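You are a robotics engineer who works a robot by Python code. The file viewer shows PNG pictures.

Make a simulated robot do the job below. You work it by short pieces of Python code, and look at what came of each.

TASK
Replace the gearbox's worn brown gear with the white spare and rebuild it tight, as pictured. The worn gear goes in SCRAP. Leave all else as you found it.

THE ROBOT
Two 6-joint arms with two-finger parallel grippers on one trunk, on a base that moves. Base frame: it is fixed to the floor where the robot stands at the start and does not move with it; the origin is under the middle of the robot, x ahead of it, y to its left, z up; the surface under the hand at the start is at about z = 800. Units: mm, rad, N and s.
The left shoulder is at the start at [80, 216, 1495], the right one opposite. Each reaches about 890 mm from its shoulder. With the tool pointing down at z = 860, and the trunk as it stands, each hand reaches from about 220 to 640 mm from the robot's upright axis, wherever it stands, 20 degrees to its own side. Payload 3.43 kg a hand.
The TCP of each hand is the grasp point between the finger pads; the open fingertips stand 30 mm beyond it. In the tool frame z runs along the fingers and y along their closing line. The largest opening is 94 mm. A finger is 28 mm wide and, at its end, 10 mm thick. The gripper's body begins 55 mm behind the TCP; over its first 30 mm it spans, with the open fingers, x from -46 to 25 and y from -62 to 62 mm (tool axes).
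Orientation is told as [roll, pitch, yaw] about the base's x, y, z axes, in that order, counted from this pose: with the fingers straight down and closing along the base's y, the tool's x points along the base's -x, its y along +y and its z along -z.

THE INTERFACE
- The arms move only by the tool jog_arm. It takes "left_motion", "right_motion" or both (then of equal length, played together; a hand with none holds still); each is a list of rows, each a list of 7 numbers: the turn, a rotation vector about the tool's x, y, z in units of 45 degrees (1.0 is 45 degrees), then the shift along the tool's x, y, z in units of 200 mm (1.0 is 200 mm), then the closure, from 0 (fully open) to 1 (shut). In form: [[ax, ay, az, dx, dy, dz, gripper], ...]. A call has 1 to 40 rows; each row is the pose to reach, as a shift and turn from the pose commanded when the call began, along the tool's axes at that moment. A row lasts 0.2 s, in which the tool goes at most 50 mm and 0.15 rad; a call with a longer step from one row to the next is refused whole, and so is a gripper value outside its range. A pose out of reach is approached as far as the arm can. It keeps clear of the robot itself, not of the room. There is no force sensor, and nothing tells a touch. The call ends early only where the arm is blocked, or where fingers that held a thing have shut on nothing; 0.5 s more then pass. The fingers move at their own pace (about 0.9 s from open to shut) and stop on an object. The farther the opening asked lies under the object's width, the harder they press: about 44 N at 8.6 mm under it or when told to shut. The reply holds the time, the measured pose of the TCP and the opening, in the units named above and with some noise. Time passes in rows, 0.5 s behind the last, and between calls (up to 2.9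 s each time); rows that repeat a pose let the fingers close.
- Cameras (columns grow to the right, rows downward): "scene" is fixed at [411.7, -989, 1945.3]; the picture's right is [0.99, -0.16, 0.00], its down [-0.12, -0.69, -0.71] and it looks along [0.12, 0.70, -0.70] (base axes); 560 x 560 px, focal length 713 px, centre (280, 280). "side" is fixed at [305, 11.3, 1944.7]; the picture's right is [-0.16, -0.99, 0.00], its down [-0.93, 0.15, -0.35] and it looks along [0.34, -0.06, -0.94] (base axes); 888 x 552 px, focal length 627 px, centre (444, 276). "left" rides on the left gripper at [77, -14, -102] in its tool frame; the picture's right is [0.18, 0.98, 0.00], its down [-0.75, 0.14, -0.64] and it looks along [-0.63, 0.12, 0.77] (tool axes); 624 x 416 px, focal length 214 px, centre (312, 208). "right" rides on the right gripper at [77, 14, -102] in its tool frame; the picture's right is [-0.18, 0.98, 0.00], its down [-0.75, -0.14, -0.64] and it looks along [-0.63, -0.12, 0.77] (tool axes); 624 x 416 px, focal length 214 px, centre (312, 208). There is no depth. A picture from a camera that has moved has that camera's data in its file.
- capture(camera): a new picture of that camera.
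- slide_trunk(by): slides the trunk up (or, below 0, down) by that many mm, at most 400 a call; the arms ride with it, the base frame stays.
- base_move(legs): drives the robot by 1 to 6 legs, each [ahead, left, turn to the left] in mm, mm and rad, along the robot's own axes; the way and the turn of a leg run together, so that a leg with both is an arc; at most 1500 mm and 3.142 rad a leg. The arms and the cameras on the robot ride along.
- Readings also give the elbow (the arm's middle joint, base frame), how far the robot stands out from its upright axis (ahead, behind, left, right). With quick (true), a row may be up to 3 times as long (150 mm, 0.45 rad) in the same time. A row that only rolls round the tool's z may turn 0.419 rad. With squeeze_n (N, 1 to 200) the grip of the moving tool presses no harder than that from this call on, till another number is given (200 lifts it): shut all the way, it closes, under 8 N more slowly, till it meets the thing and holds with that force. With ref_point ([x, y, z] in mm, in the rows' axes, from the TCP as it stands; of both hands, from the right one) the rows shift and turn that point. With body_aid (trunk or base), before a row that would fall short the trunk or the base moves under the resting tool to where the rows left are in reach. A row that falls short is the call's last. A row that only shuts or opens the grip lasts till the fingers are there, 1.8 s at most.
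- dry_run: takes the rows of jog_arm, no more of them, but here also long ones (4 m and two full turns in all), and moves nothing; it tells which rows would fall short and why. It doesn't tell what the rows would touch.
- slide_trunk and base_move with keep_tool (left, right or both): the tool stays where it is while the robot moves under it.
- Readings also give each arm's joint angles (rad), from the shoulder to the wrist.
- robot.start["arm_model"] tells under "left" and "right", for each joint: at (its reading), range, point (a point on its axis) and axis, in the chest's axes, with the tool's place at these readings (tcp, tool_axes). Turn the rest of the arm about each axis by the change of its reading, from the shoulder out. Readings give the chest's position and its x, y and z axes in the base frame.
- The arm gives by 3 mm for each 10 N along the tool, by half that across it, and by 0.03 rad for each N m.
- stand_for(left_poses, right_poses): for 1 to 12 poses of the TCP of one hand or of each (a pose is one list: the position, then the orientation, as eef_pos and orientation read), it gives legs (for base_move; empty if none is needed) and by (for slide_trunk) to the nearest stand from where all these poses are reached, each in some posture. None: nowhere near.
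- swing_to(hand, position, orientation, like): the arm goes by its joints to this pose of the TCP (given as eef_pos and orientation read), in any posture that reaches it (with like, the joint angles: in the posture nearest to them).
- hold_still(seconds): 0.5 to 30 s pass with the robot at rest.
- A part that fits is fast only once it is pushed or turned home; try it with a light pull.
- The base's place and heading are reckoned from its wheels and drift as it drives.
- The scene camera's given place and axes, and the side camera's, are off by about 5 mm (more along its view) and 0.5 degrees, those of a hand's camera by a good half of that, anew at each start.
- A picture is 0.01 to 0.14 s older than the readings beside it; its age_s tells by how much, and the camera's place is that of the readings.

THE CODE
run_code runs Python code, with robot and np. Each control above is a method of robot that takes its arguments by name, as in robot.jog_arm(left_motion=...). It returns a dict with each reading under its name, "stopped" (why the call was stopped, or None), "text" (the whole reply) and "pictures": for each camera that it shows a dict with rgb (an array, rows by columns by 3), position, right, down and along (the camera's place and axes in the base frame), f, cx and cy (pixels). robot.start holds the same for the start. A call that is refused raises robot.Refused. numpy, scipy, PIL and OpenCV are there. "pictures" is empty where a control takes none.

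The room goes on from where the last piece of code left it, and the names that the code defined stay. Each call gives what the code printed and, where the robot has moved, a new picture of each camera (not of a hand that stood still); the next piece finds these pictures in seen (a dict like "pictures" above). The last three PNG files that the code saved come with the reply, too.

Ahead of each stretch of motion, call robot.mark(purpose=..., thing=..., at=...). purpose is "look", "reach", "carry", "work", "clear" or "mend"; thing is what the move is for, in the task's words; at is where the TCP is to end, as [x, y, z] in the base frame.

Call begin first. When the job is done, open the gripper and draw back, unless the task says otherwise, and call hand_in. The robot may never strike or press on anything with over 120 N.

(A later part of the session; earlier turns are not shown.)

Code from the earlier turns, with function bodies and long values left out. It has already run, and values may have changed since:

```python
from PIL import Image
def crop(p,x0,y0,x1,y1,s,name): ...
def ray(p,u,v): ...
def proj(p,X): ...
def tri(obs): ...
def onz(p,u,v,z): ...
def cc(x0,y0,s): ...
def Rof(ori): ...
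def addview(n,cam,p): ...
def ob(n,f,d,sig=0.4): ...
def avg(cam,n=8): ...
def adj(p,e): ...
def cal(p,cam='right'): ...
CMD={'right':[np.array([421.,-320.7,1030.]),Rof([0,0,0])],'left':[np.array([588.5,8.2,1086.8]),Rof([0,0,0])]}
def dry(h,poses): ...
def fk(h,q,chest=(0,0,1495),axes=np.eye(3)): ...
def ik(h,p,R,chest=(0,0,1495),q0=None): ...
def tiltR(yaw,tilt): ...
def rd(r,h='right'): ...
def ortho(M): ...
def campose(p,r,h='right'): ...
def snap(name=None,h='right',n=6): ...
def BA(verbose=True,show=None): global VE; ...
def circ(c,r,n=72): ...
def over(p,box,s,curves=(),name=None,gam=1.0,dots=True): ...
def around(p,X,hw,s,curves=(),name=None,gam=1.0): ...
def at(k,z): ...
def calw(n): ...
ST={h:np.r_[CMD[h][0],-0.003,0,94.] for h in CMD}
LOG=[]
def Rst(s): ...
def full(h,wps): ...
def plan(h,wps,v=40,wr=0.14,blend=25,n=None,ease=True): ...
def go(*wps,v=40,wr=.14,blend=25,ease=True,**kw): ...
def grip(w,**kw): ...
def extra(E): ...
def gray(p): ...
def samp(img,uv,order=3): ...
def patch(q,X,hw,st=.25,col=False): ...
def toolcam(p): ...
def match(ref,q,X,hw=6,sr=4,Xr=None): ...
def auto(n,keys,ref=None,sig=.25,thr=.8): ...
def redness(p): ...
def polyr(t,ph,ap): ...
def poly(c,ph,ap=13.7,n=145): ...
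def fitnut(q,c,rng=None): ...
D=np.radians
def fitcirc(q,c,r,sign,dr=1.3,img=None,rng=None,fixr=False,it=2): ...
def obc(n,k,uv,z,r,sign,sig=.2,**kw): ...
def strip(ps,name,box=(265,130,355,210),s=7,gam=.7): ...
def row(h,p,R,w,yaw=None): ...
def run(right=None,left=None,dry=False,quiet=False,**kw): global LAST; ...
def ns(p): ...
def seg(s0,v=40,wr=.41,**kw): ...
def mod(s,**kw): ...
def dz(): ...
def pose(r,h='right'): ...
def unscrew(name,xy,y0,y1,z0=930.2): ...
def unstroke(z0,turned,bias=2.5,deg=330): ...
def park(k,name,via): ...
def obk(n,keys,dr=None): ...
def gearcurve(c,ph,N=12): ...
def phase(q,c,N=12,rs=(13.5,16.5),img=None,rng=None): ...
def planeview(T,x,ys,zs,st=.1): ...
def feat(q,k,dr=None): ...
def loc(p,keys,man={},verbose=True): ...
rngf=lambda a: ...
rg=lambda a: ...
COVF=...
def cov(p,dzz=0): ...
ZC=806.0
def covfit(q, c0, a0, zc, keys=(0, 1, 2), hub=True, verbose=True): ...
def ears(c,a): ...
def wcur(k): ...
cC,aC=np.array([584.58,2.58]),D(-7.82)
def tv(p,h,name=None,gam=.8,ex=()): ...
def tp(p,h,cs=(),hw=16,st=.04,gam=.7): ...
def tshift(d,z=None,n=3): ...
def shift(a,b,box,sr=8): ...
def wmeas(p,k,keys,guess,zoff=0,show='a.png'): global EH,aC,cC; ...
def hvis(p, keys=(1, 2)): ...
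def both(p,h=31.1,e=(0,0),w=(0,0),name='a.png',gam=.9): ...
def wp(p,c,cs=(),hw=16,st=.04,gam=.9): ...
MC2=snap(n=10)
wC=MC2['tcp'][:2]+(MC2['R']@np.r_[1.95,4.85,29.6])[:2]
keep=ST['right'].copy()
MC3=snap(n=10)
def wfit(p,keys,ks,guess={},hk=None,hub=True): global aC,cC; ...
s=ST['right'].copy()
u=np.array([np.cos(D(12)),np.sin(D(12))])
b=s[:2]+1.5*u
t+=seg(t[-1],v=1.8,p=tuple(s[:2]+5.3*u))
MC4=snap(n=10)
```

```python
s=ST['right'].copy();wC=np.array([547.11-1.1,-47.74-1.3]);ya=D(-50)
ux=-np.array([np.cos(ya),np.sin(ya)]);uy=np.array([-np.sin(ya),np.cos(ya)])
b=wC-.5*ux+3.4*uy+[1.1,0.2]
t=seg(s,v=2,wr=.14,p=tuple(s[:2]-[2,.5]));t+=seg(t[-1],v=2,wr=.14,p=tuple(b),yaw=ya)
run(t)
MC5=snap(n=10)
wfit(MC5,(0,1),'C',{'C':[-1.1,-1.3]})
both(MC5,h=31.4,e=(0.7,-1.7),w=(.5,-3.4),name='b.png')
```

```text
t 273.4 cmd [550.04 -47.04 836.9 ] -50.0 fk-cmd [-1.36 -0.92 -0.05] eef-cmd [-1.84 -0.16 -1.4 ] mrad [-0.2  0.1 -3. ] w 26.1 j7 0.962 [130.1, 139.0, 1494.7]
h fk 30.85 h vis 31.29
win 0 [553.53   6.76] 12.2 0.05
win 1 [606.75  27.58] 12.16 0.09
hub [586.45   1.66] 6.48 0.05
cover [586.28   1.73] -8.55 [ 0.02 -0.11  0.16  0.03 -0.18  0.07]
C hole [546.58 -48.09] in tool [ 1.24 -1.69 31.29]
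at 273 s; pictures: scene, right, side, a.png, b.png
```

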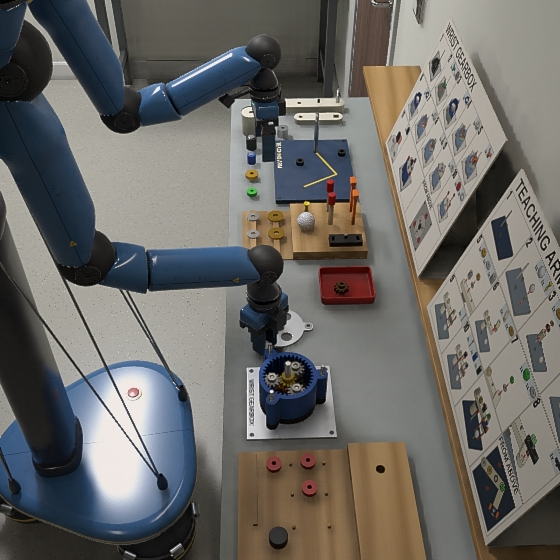

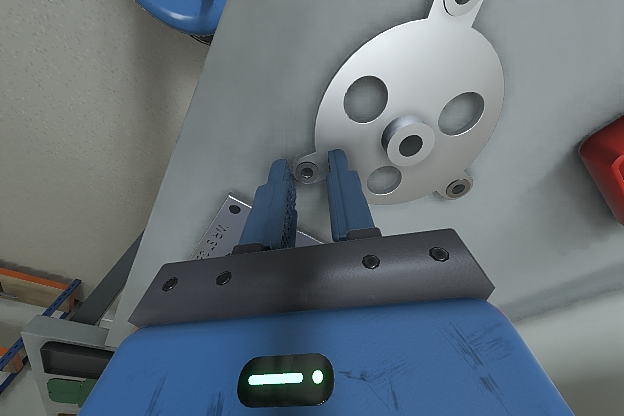

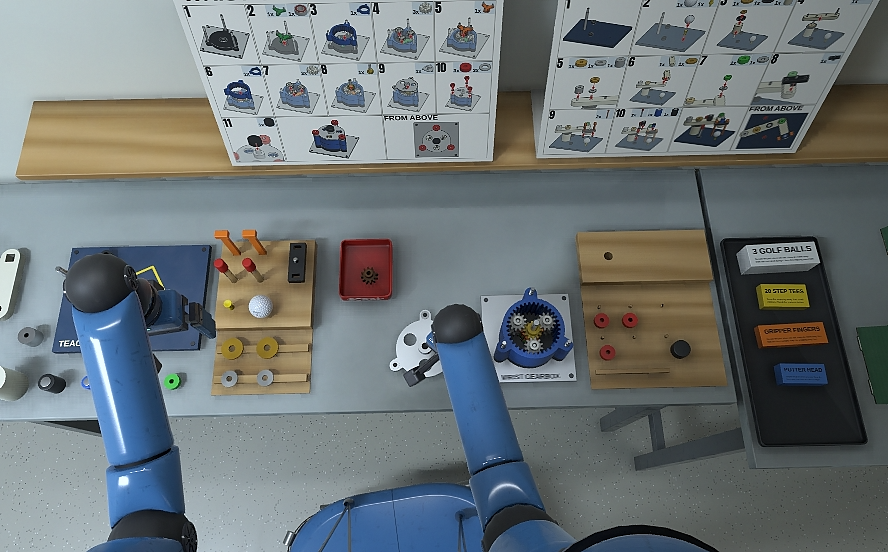

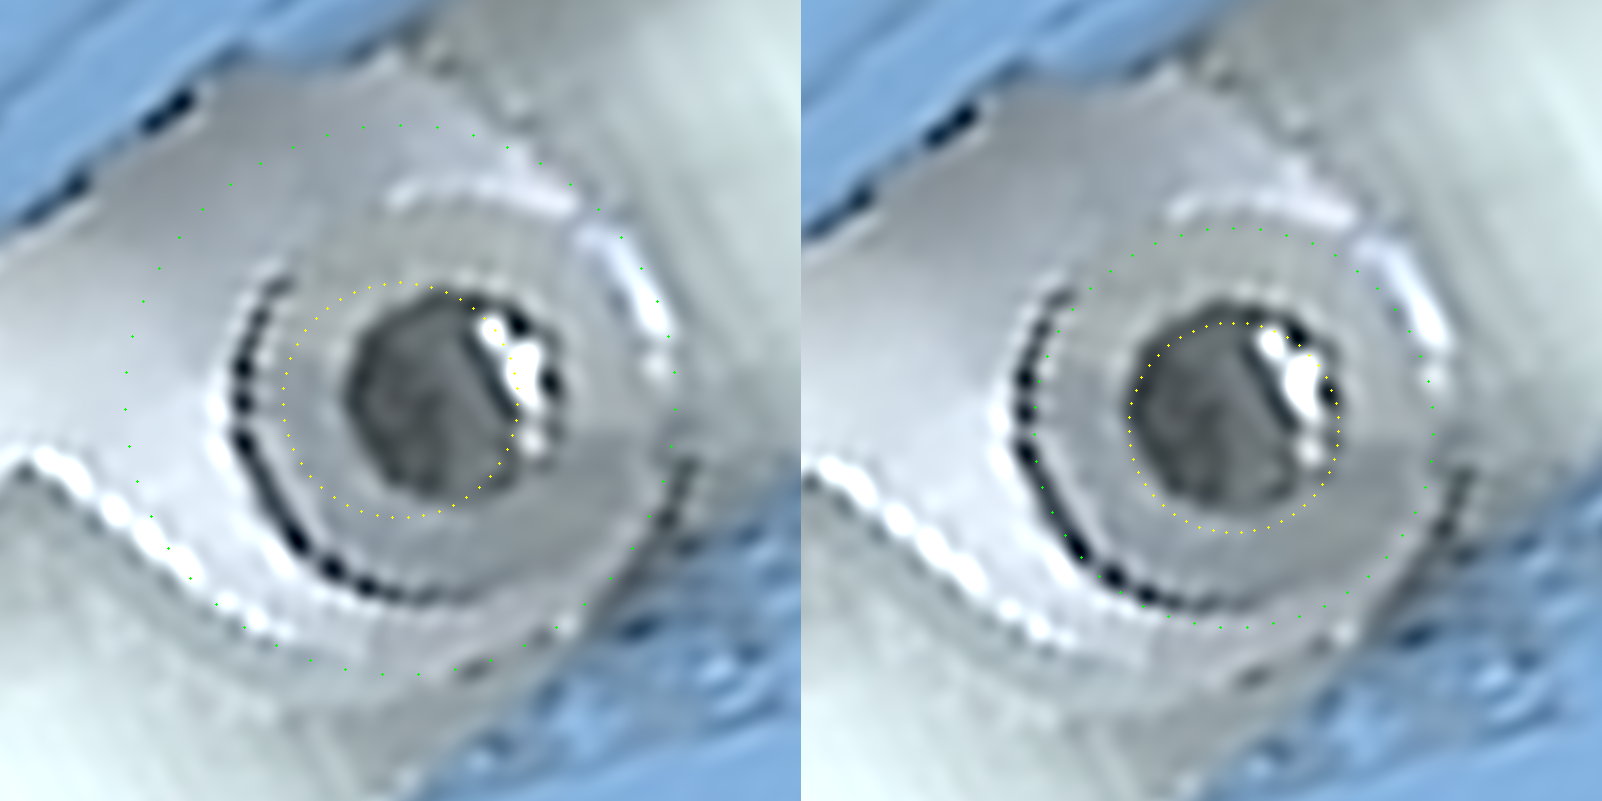

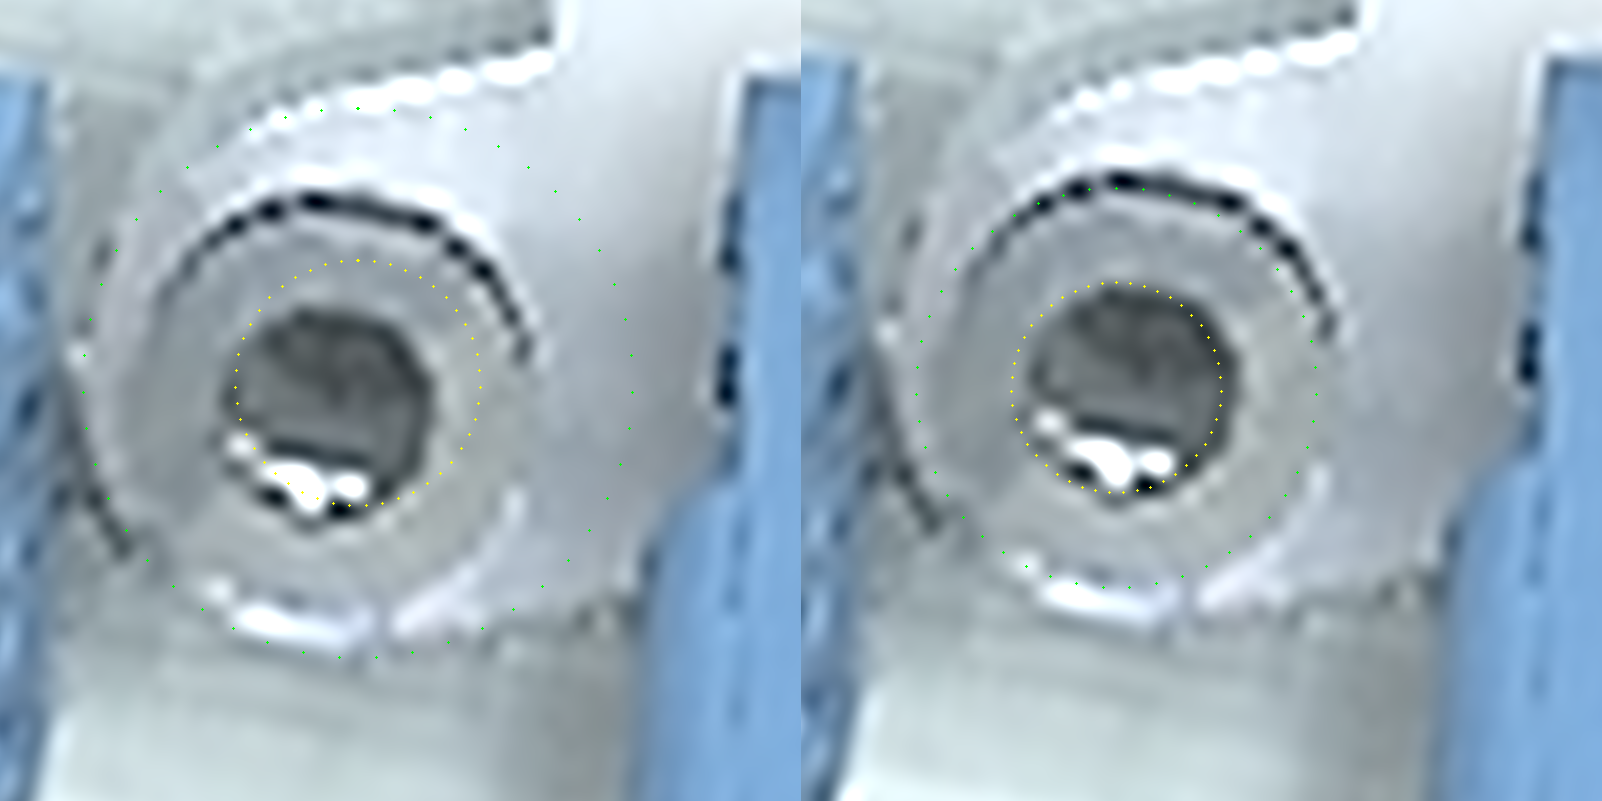

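```python
s=ST['right'].copy();R_=CMD['right'][1];wC=s[:2]+(R_@np.r_[.4,-2.8,0])[:2];hC=s[:2]+(R_@np.r_[1.05,-1.7,0])[:2];ya=D(-26)
ux=-np.array([np.cos(ya),np.sin(ya)]);uy=np.array([-np.sin(ya),np.cos(ya)])
b=wC-.7*ux+3.8*uy;e=hC-.8*ux+5.0*uy
t=seg(s,v=2,wr=.14,p=tuple(b),yaw=ya);t+=seg(t[-1],v=1.3,p=tuple(e))
run(t)
MC6=snap(n=10)
wfit(MC6,(0,1),'CB',{'C':[0,0]})
both(MC6,h=31.4,e=(0.8,-5.3),w=(.7,-5.6),name='c.png')
```

```text
t 275.5 cmd [550.97 -43.18 836.9 ] -26.0 fk-cmd [-1.78 -0.62  0.63] eef-cmd [ 0.33 -0.82 -0.5 ] mrad [-0.2  0.1  2.1] w 26.1 j7 0.55 [130.3, 138.9, 1494.7]
h fk 31.53 h vis 32.06
win 0 [553.66   7.  ] 12.18 0.05
win 1 [606.87  27.9 ] 12.16 0.1
hub [586.74   2.1 ] 6.47 0.06
cover [586.48   2.07] -8.42 [ 0.08 -0.08  0.18  0.11 -0.25 -0.03]
C hole [546.9  -47.84] in tool [ 0.3  -4.62 32.06]
B hole [563.05  61.31] in tool [ 33.41 100.63  32.04]
at 276 s; pictures: scene, right, side, a.png, b.png, c.png
```

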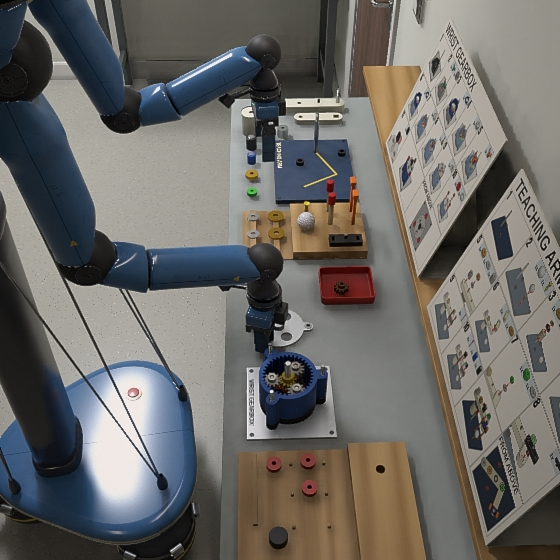

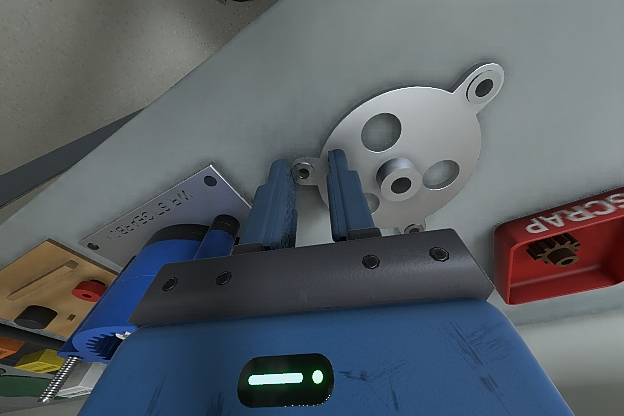

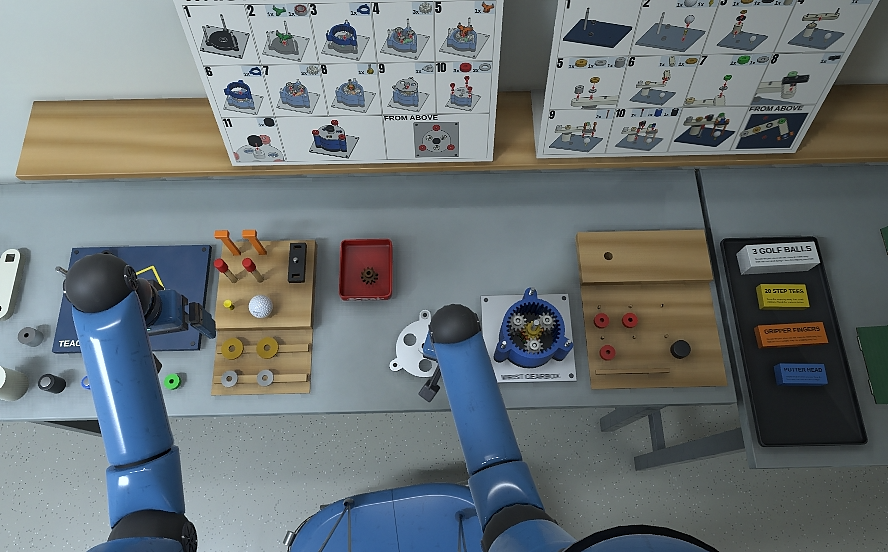

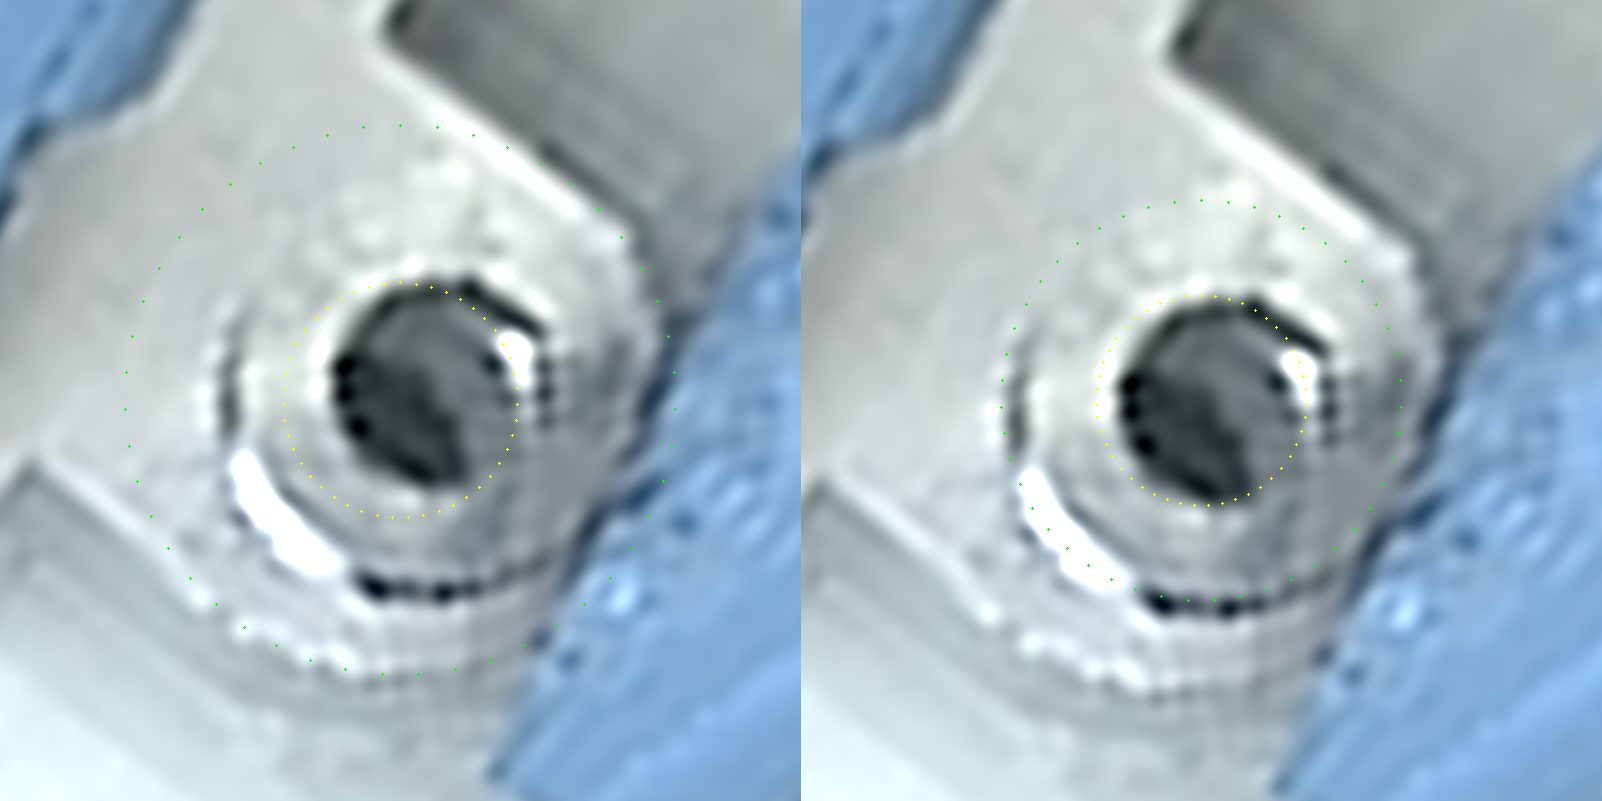

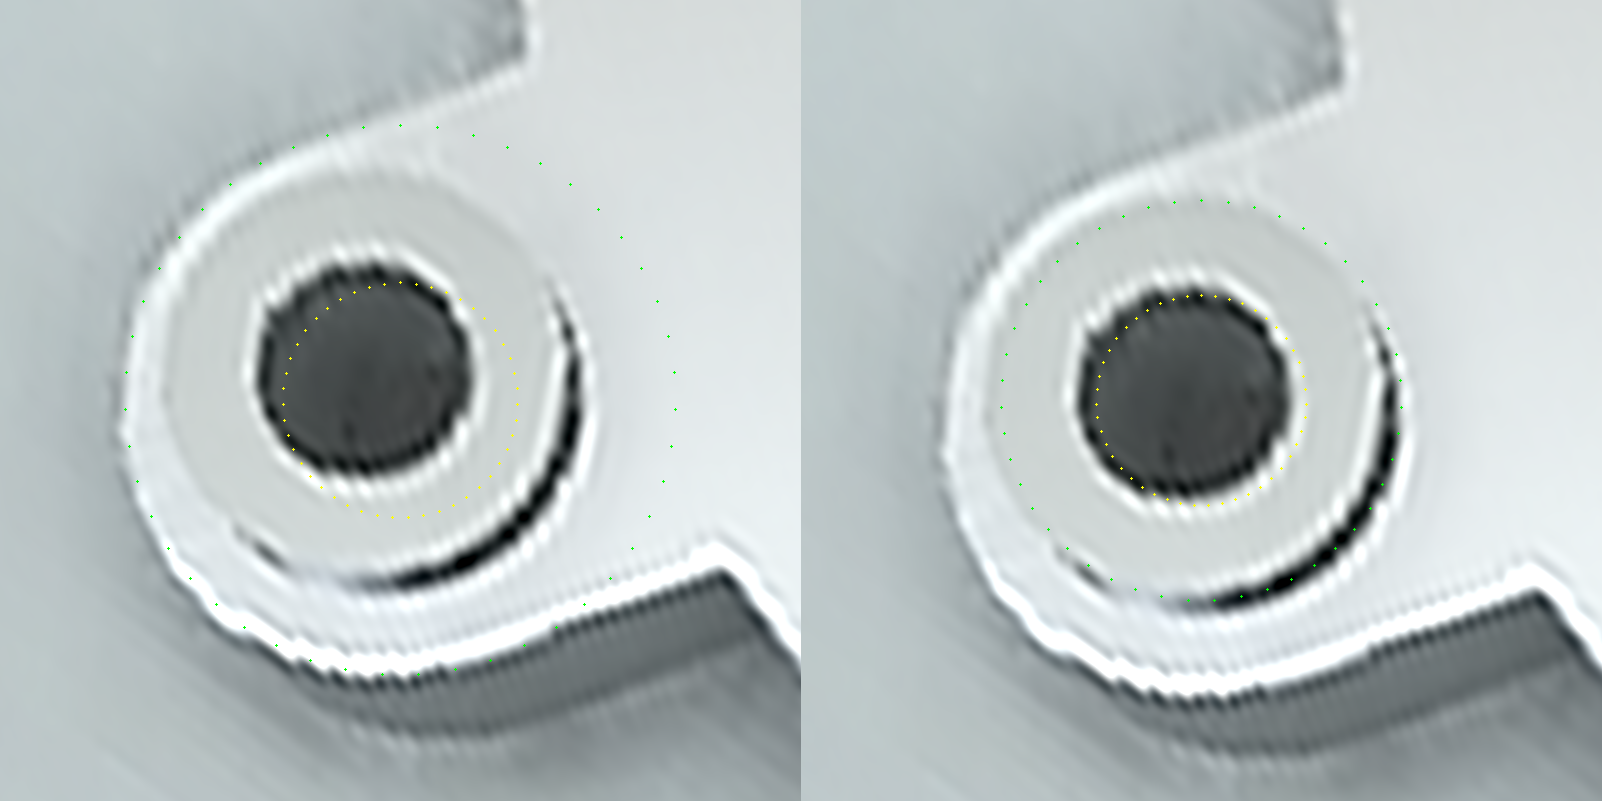

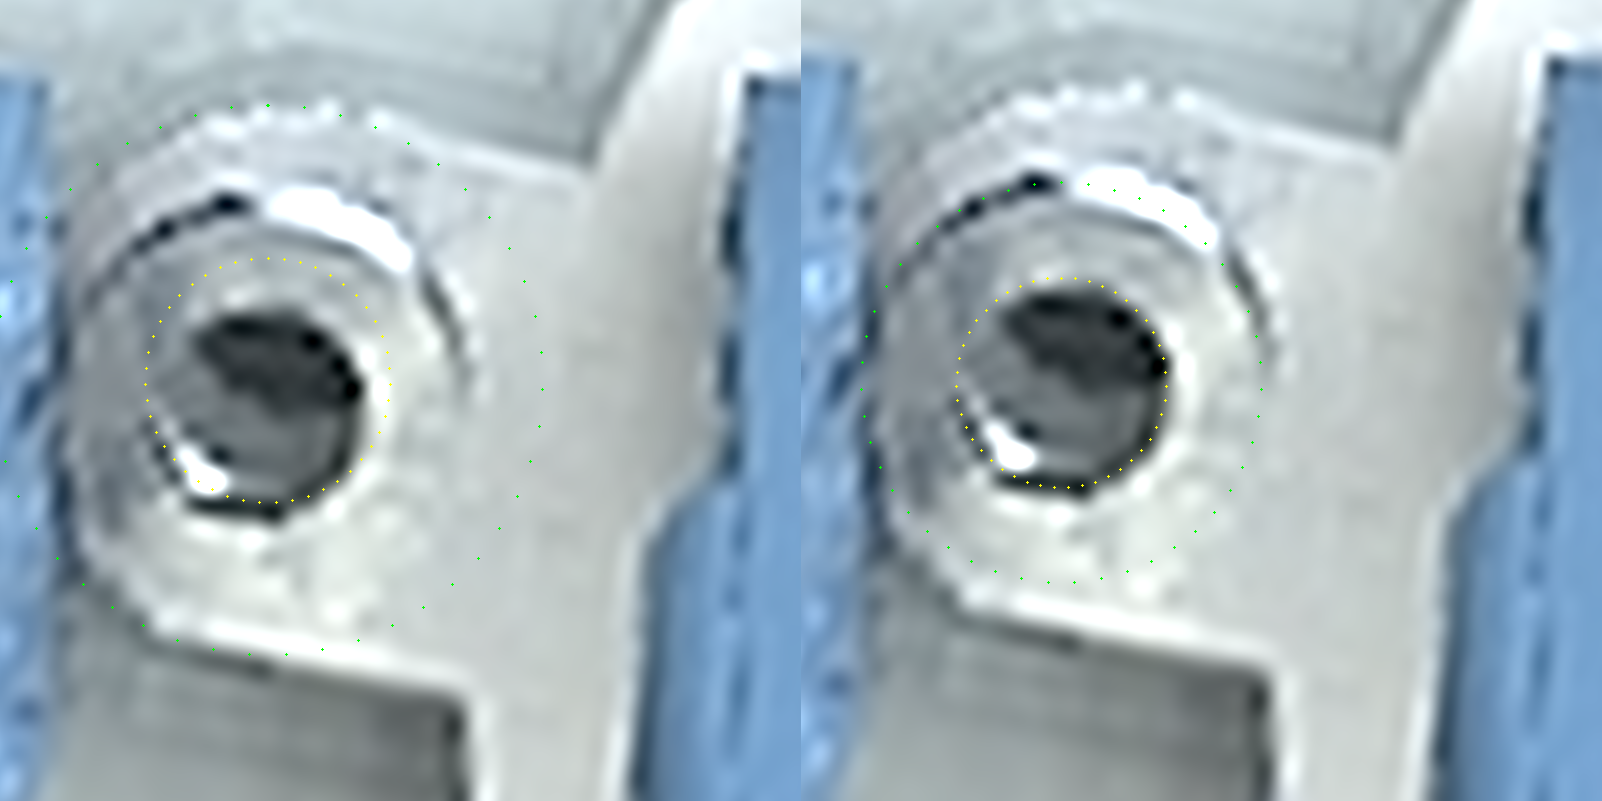

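```python
tshift((0,0.9),z=836.6,n=2)
MC7=snap(n=10)
wfit(MC7,(0,1),'C',{'C':[0,0]})
both(MC7,h=31.4,e=(0.8,-5.5),w=(.5,-5.6),name='c.png')
```

```text
t 276.0 cmd [551.36 -42.37 836.6 ] -26.0 fk-cmd [-2.17 -0.75  0.66] eef-cmd [-1.16 -0.43 -0.9 ] mrad [-0.3  1.1  1.1] w 26.1 j7 0.553 [130.2, 138.9, 1494.7]
h fk 31.26 h vis 31.78
win 0 [553.58   7.05] 12.19 0.05
win 1 [606.74  28.04] 12.13 0.1
hub [586.62   2.1 ] 6.47 0.05
cover [586.38   2.14] -8.34 [ 0.06 -0.11  0.18  0.06 -0.23  0.04]
C hole [546.87 -47.82] in tool [ 0.01 -5.22 31.79]
at 276 s; pictures: scene, side, a.png, c.png
```

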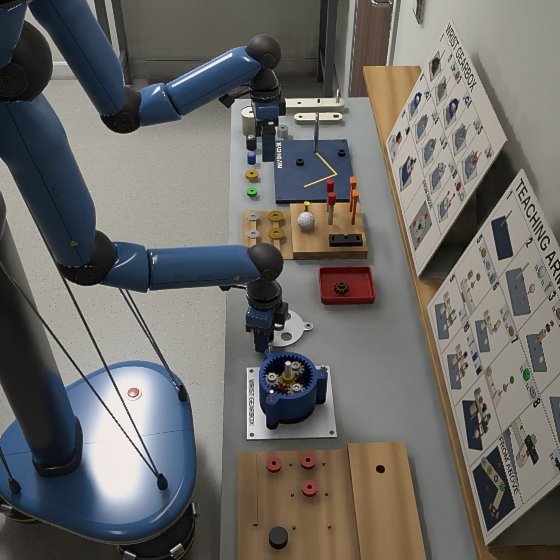

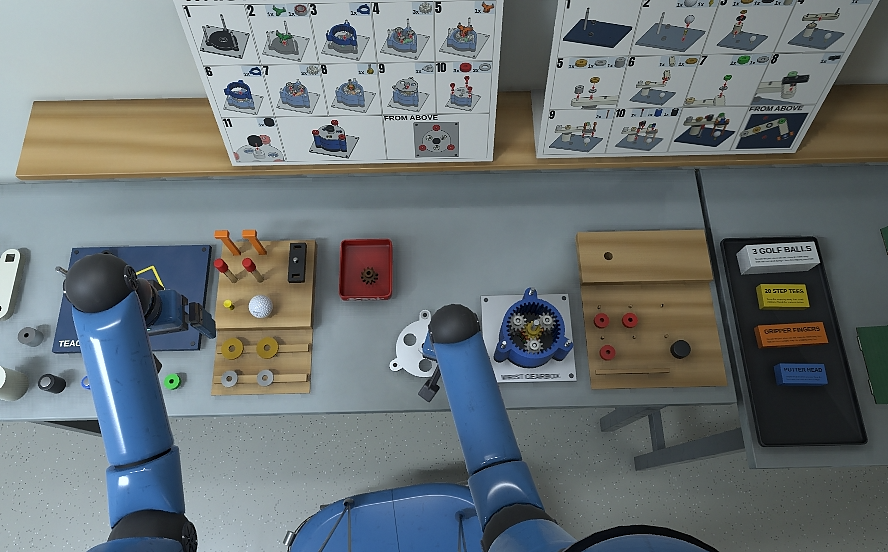

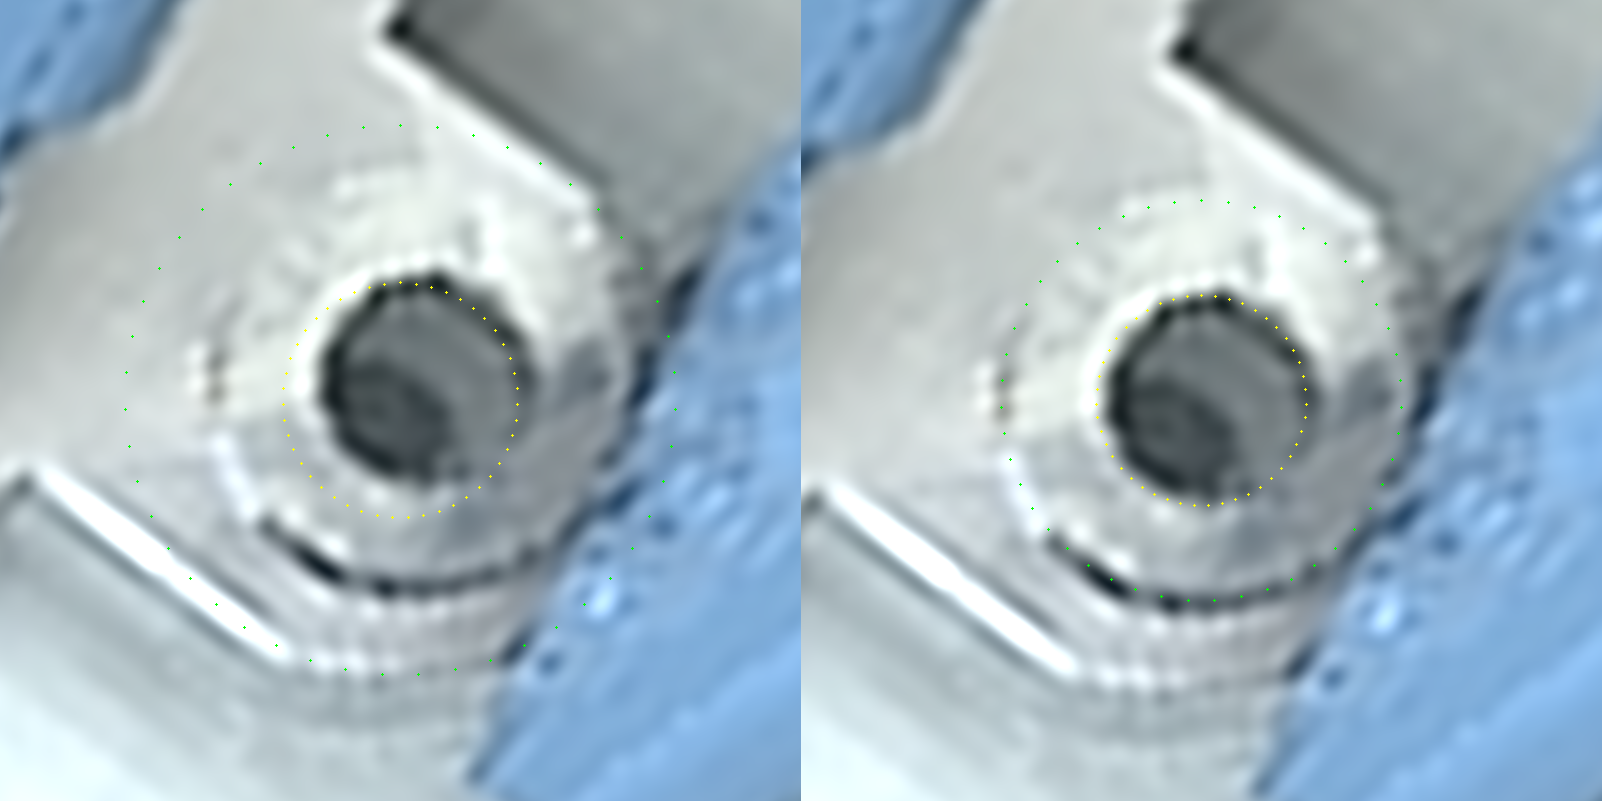

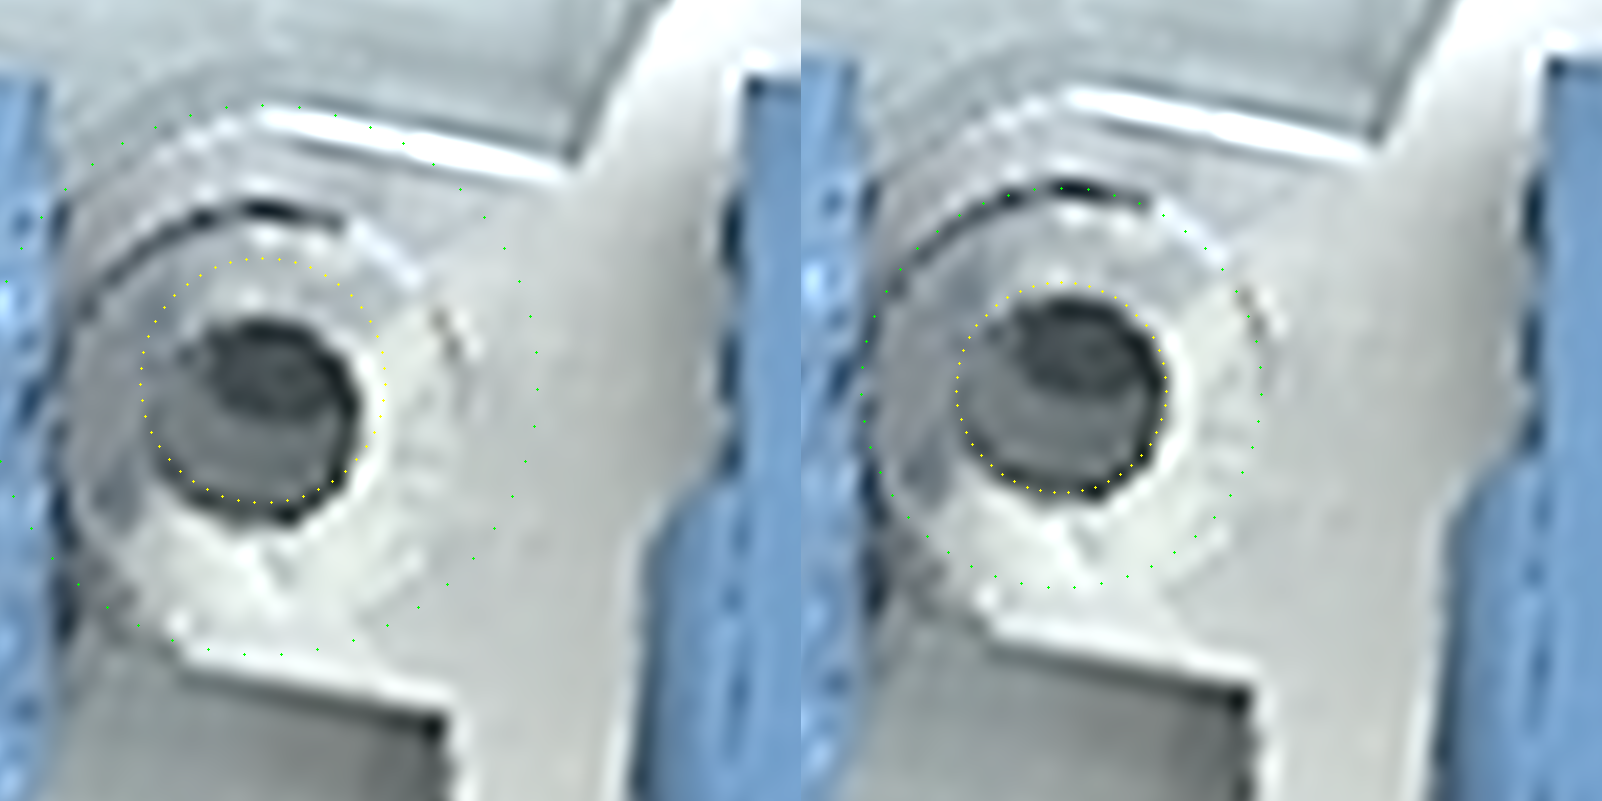

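```python
for nm_ in ['V0','V1','V2','V3','V4','V5','V6','V7','V8','Z1','Z2']:
    p=globals()[nm_];print(nm_,p['tcp']);cov(p)
for i,l in enumerate(LOG):
    r_=l[4]
    if 24<r_['right_gripper_width']<25.7 or (i>0 and 24<LOG[i-1][4]['right_gripper_width']<25.7): print(i,r_['time'],l[1],r_['right_gripper_width'],l[2],r_['stopped'])
print(COVF)
ims=[np.array(Image.fromarray(np.clip(globals()[n_]['rgb'],0,255).astype(np.uint8)).crop((232,110,392,250)).resize((800,700),Image.BICUBIC)) for n_ in ['V5','Z2']]
Image.fromarray(np.hstack(ims)).save('a.png')
```

```text
V0 [ 568.52 -189.93  959.37]
hub [-0.22 -0.85] 5.73 1.27 | B [31.46 55.3 ] 3.78 1.22 | C [ 31.04 -53.85] 4.49 0.71 | A [-60.69   0.48] 4.25 0.54 | win [30.97 -0.89] 12.19 0.9 | 
V1 [ 570.56 -190.94  925.76]
hub [0.17 0.46] 6.47 0.11 | B [32.09 56.3 ] 4.45 0.12 | C [ 32.24 -55.63] 4.54 0.32 | A [-62.1    0.33] 1.0 0.19 | win [34.69  0.92] 11.19 0.12 | 
V2 [ 570.08 -190.79  926.28]
hub [ 0.95 -0.04] 6.36 0.16 | B [32.53 55.69] 4.41 0.17 | C [ 32.32 -55.71] 4.59 0.29 | A [-62.99   0.27] 4.54 0.71 | win [35.13  0.51] 11.12 0.14 | 
V3 [ 569.53 -191.41  937.35]
hub [0.61 0.09] 6.54 0.1 | B [32.36 55.87] 4.4 0.14 | C [ 32.37 -54.96] 4.45 0.29 | A [-63.06   0.16] 4.27 0.6 | win [33.89  0.26] 12.07 0.1 | 
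V4 [ 569.74 -191.88  953.23]
hub [0.85 0.08] 6.36 0.05 | B [32.52 55.6 ] 4.25 0.05 | C [ 32.58 -54.84] 4.29 0.05 | A [-63.17   0.32] 4.19 0.11 | win [34.03  0.35] 12.08 0.13 | 
V5 [ 569.43 -191.39  975.15]
hub [0.87 0.07] 6.43 0.05 | B [32.53 55.6 ] 4.25 0.05 | C [ 32.57 -54.86] 4.27 0.05 | A [-63.16   0.33] 4.17 0.14 | win [33.97  0.37] 12.04 0.15 | 
V6 [583.11  -1.74 851.99]
hub [0.81 0.05] 6.39 0.05 | B [33.05 55.41] 4.26 0.05 | C [ 33.12 -55.08] 4.28 0.02 | A [-62.66   0.1 ] 4.19 0.1 | win [33.89  0.18] 12.1 0.06 | 
V7 [583.28  -0.92 839.6 ]
hub [0.82 0.05] 6.39 0.05 | B [33.04 55.43] 4.23 0.05 | C [ 33.13 -55.08] 4.26 0.0 | A [-62.62   0.15] 4.23 0.05 | win [33.91  0.19] 12.13 0.06 | 
V8 [584.45  -0.68 838.76]
hub [0.82 0.05] 6.39 0.05 | B [33.04 55.43] 4.24 0.05 | C [ 33.13 -55.08] 4.27 0.05 | A [-62.69   0.11] 4.18 0.1 | win [33.93  0.19] 12.13 0.06 | 
Z1 [584.47  -0.31 838.92]
hub [1.2 0.1] 6.44 0.05 | B [33.34 55.38] 4.21 0.05 | C [ 33.45 -54.83] 4.24 0.05 | A [-62.45   0.39] 4.17 0.1 | win [34.26  0.24] 12.11 0.05 | 
Z2 [583.79  -0.45 838.01]
hub [ 0.81 -0.03] 6.46 0.05 | B [33.19 55.55] 4.23 0.05 | C [ 33.23 -55.19] 4.24 0.05 | A [-63.22   0.19] 4.28 0.1 | win [34.08  0.13] 12.18 0.1 | 
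48 176.8 [ 571.6  -190.8   926.     -0.14    0.      0.  ] 25.2 [ 570.08 -190.79  926.28] None
49 178.4 [ 571.6  -190.8   937.     -0.14    0.      0.  ] 25.2 [ 569.53 -191.41  937.35] None
50 180.2 [ 571.6  -190.8   953.     -0.14    0.      0.  ] 25.2 [ 569.74 -191.88  953.23] None
51 181.6 [ 571.6  -190.8   975.     -0.14    0.      0.  ] 25.2 [ 569.43 -191.39  975.15] None
52 185.3 [585.     0.   852.    -0.14   0.     0.  ] 25.2 [583.11  -1.74 851.99] None
53 186.6 [585.     0.   839.5   -0.14   0.     0.  ] 25.2 [583.28  -0.92 839.6 ] None
54 187.7 [585.     0.   835.8   -0.14   0.     0.  ] 25.2 [584.45  -0.68 838.76] None
55 188.6 [585.     0.   838.5   -0.14   0.    38.  ] 38.4 [583.17  -0.95 838.  ] None
64 203.2 [735.    85.   849.5    0.29   0.18  26.  ] 25.5 [733.39  83.92 849.41] None
65 207.0 [ 511.63 -391.42  864.      0.65    0.     26.  ] 25.5 [ 510.9  -391.92  863.93] None
66 208.0 [ 511.9  -391.6   848.4     0.65    0.     26.  ] 25.5 [ 510.01 -392.25  848.17] None
67 209.0 [ 511.9  -391.6   848.4     0.65    0.      0.  ] 14.6 [ 511.25 -392.57  848.44] None
79 226.5 [585.02   0.77 838.4   -0.14   0.     0.  ] 25.1 [583.79  -0.45 838.01] None
80 228.2 [ 571.8  -190.4   966.     -0.14    0.      0.  ] 0.2 [585.13  -0.16 935.22] stopped in row 7 (right hand): the held thing left the tool; the commanded pose is now the measured one
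{'hub': ((0, 0, 18.3), 6.5), 'B': ((31.8, 55.1, 30.7), 4.2), 'C': ((31.8, -55.1, 30.7), 4.2), 'A': ((-63.7, 0, 30.7), 4.2), 'win': ((33, 0, 32.3), 12)}
at 276 s; pictures: a.png
```

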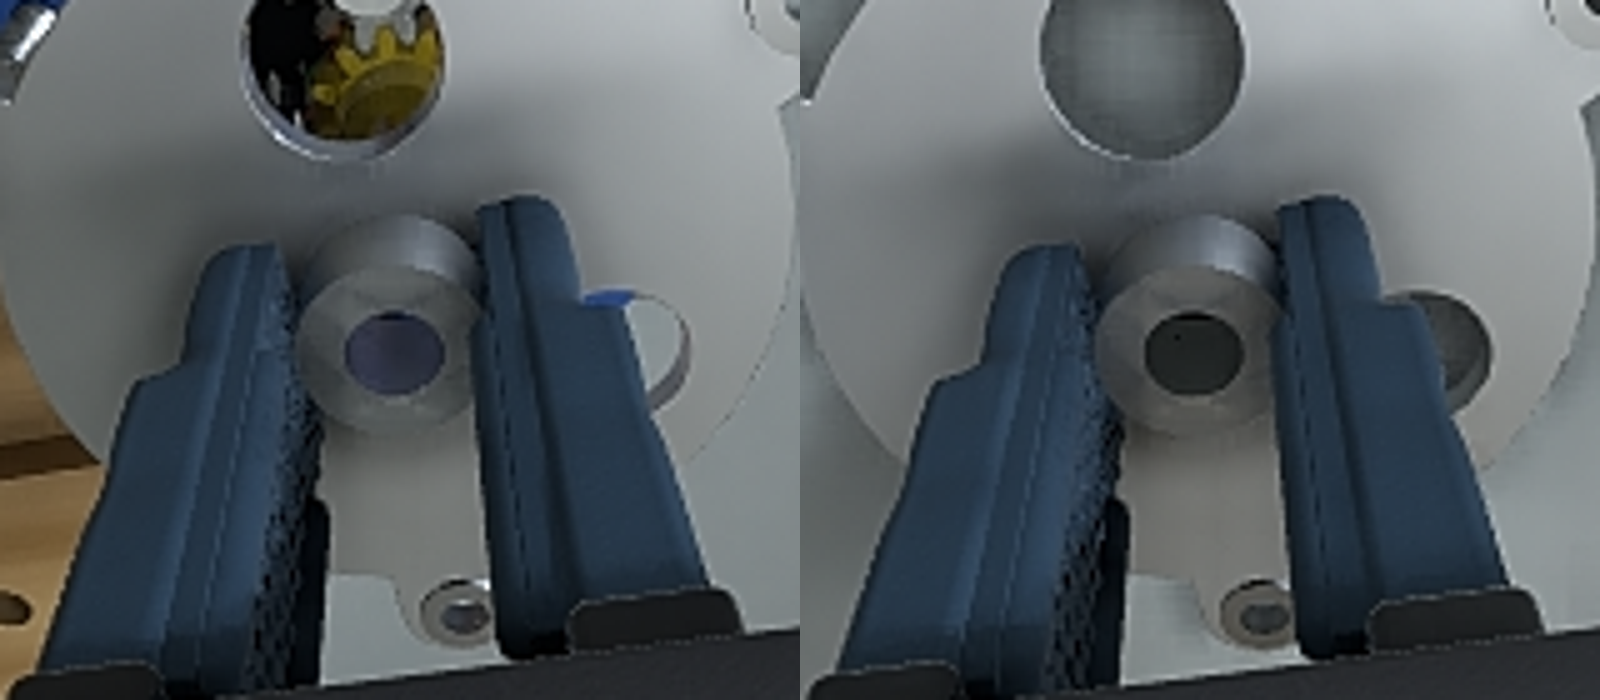

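```python
s=ST['right'].copy();uy=CMD['right'][1][:2,1];b=s[:2]-3.5*uy
hx=cC+[1.5,.7]
robot.mark(purpose='reach',thing='gearbox cover',at=[*hx,838])
t=[mod(s,x=b[0],y=b[1],z=837.2),mod(s,x=b[0],y=b[1],z=841)]
keep=ST['right'].copy();ST['right']=t[-1].copy();t+=list(plan('right',[dict(z=865,w=38),dict(p=(*hx,865),yaw=D(-8.4)),dict(z=841)],20,.14,10));ST['right']=keep
run(t,squeeze_n=200)
H0=snap(n=10);cov(H0,dzz=H0['tcp'][2]-838.1)
```

```text
t 278.5 cmd [587.88   2.84 841.  ] -8.4 fk-cmd [-1.92 -1.25 -0.15] eef-cmd [ 0.72  0.06 -0.6 ] mrad [-0.6  2.  -3.1] w 38.7 j7 0.356 [130.3, 139.0, 1494.7]
hub [ 1.24 -0.08] 6.4 0.05 | B [32.95 55.3 ] 4.23 0.05 | C [ 32.63 -54.8 ] 4.24 0.05 | A [-62.53   0.16] 4.17 0.05 | win [34.25  0.01] 12.11 0.09 |
at 278 s; pictures: scene, right, side
```

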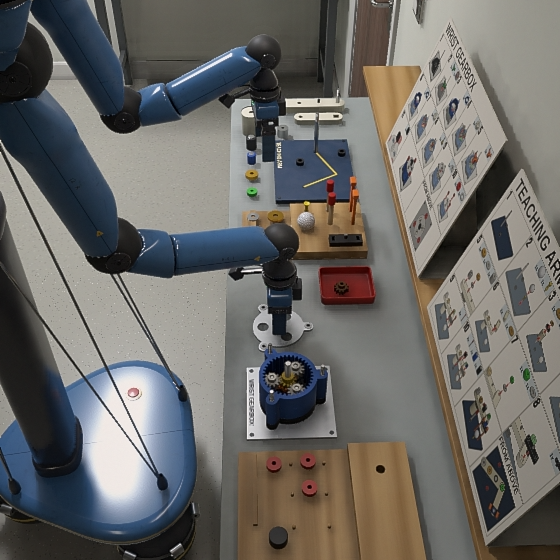

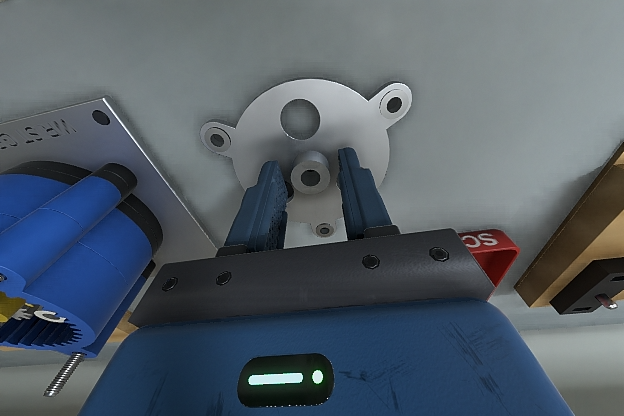

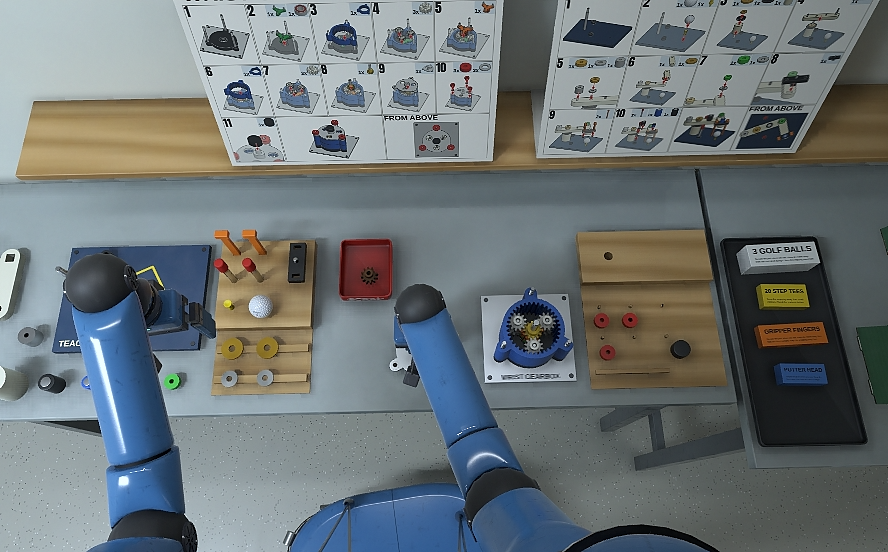

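```python
s=ST['right'].copy()
go(dict(p=(s[0]-.5,s[1]-.2,837.7)),v=3)
H1=snap(n=10);o=cov(H1,dzz=H1['tcp'][2]-837.8)
if abs(o['hub'][1])<.7 and abs(o['hub'][0]-.5)<1.0:
    grip(0,squeeze_n=200);H2=snap(n=10);cov(H2,dzz=H2['tcp'][2]-837.8)
```

```text
t 279.3 cmd [587.38   2.64 837.7 ] -8.4 fk-cmd [-2.36 -1.24  0.1 ] eef-cmd [-0.98 -0.84 -1.2 ] mrad [-0.6  2.  -3.1] w 38.7 j7 0.356 [130.2, 139.0, 1494.7]
hub [-0.76  0.34] 6.46 0.05 | B [31.24 56.02] 4.26 0.05 | C [ 30.94 -54.73] 4.29 0.05 | A [-64.79   0.64] 4.23 0.09 | win [32.54  0.46] 12.21 0.05 |
at 279 s; pictures: scene, right, side
```

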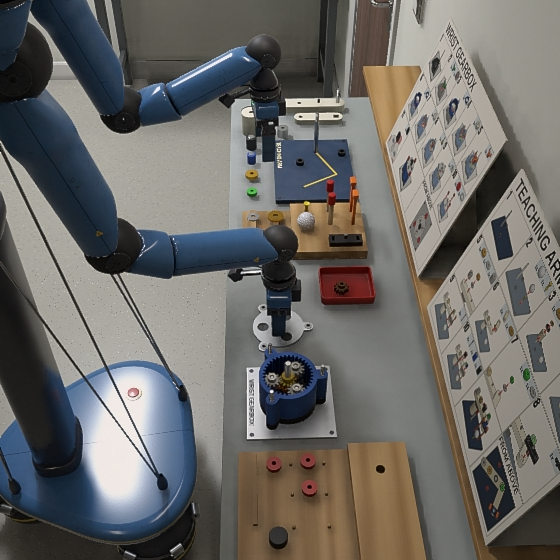

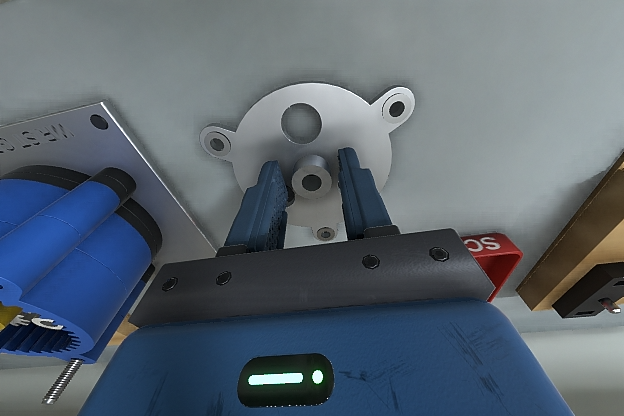

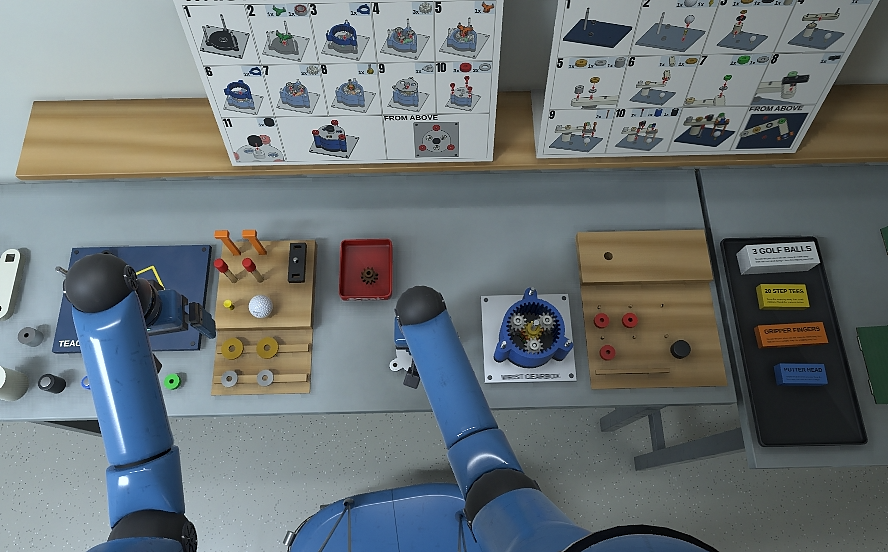

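```python
s=ST['right'].copy();s=mod(s,x=s[0]+.5,y=s[1]+.1)
run([s,mod(s,w=0)],squeeze_n=200);H2=snap(n=10);cov(H2,dzz=-.4)
robot.mark(purpose='carry',thing='gearbox cover',at=[571.6,-190.5,926])
go(dict(z=841.5),v=1.5);H3=snap(n=10);cov(H3,dzz=-.4)
```

```text
t 280.2 cmd [587.88   2.74 837.7 ] -8.4 fk-cmd [-1.47 -0.26 -0.1 ] eef-cmd [-0.58 -0.44 -0.7 ] mrad [-0.6  2.  -3.1] w 25.2 j7 0.358 [130.2, 138.9, 1494.7]
hub [ 0.39 -0.02] 6.48 0.06 | B [32.35 55.59] 4.24 0.05 | C [ 32.01 -55.21] 4.3 0.06 | A [-63.79   0.09] 4.35 0.1 | win [33.7   0.09] 12.23 0.1 | 
t 281.4 cmd [587.88   2.74 841.5 ] -8.4 fk-cmd [-2.19 -0.41 -0.2 ] eef-cmd [-1.88  0.26 -2.2 ] mrad [-0.2  0.1 -3.1] w 25.2 j7 0.358 [130.3, 138.9, 1494.7]
hub [ 0.39 -0.08] 6.46 0.05 | B [32.35 55.57] 4.24 0.05 | C [ 32.   -55.28] 4.27 0.05 | A [-63.7    0.09] 4.34 0.09 | win [33.69  0.08] 12.22 0.1 |
at 281 s; pictures: scene, right, side
```

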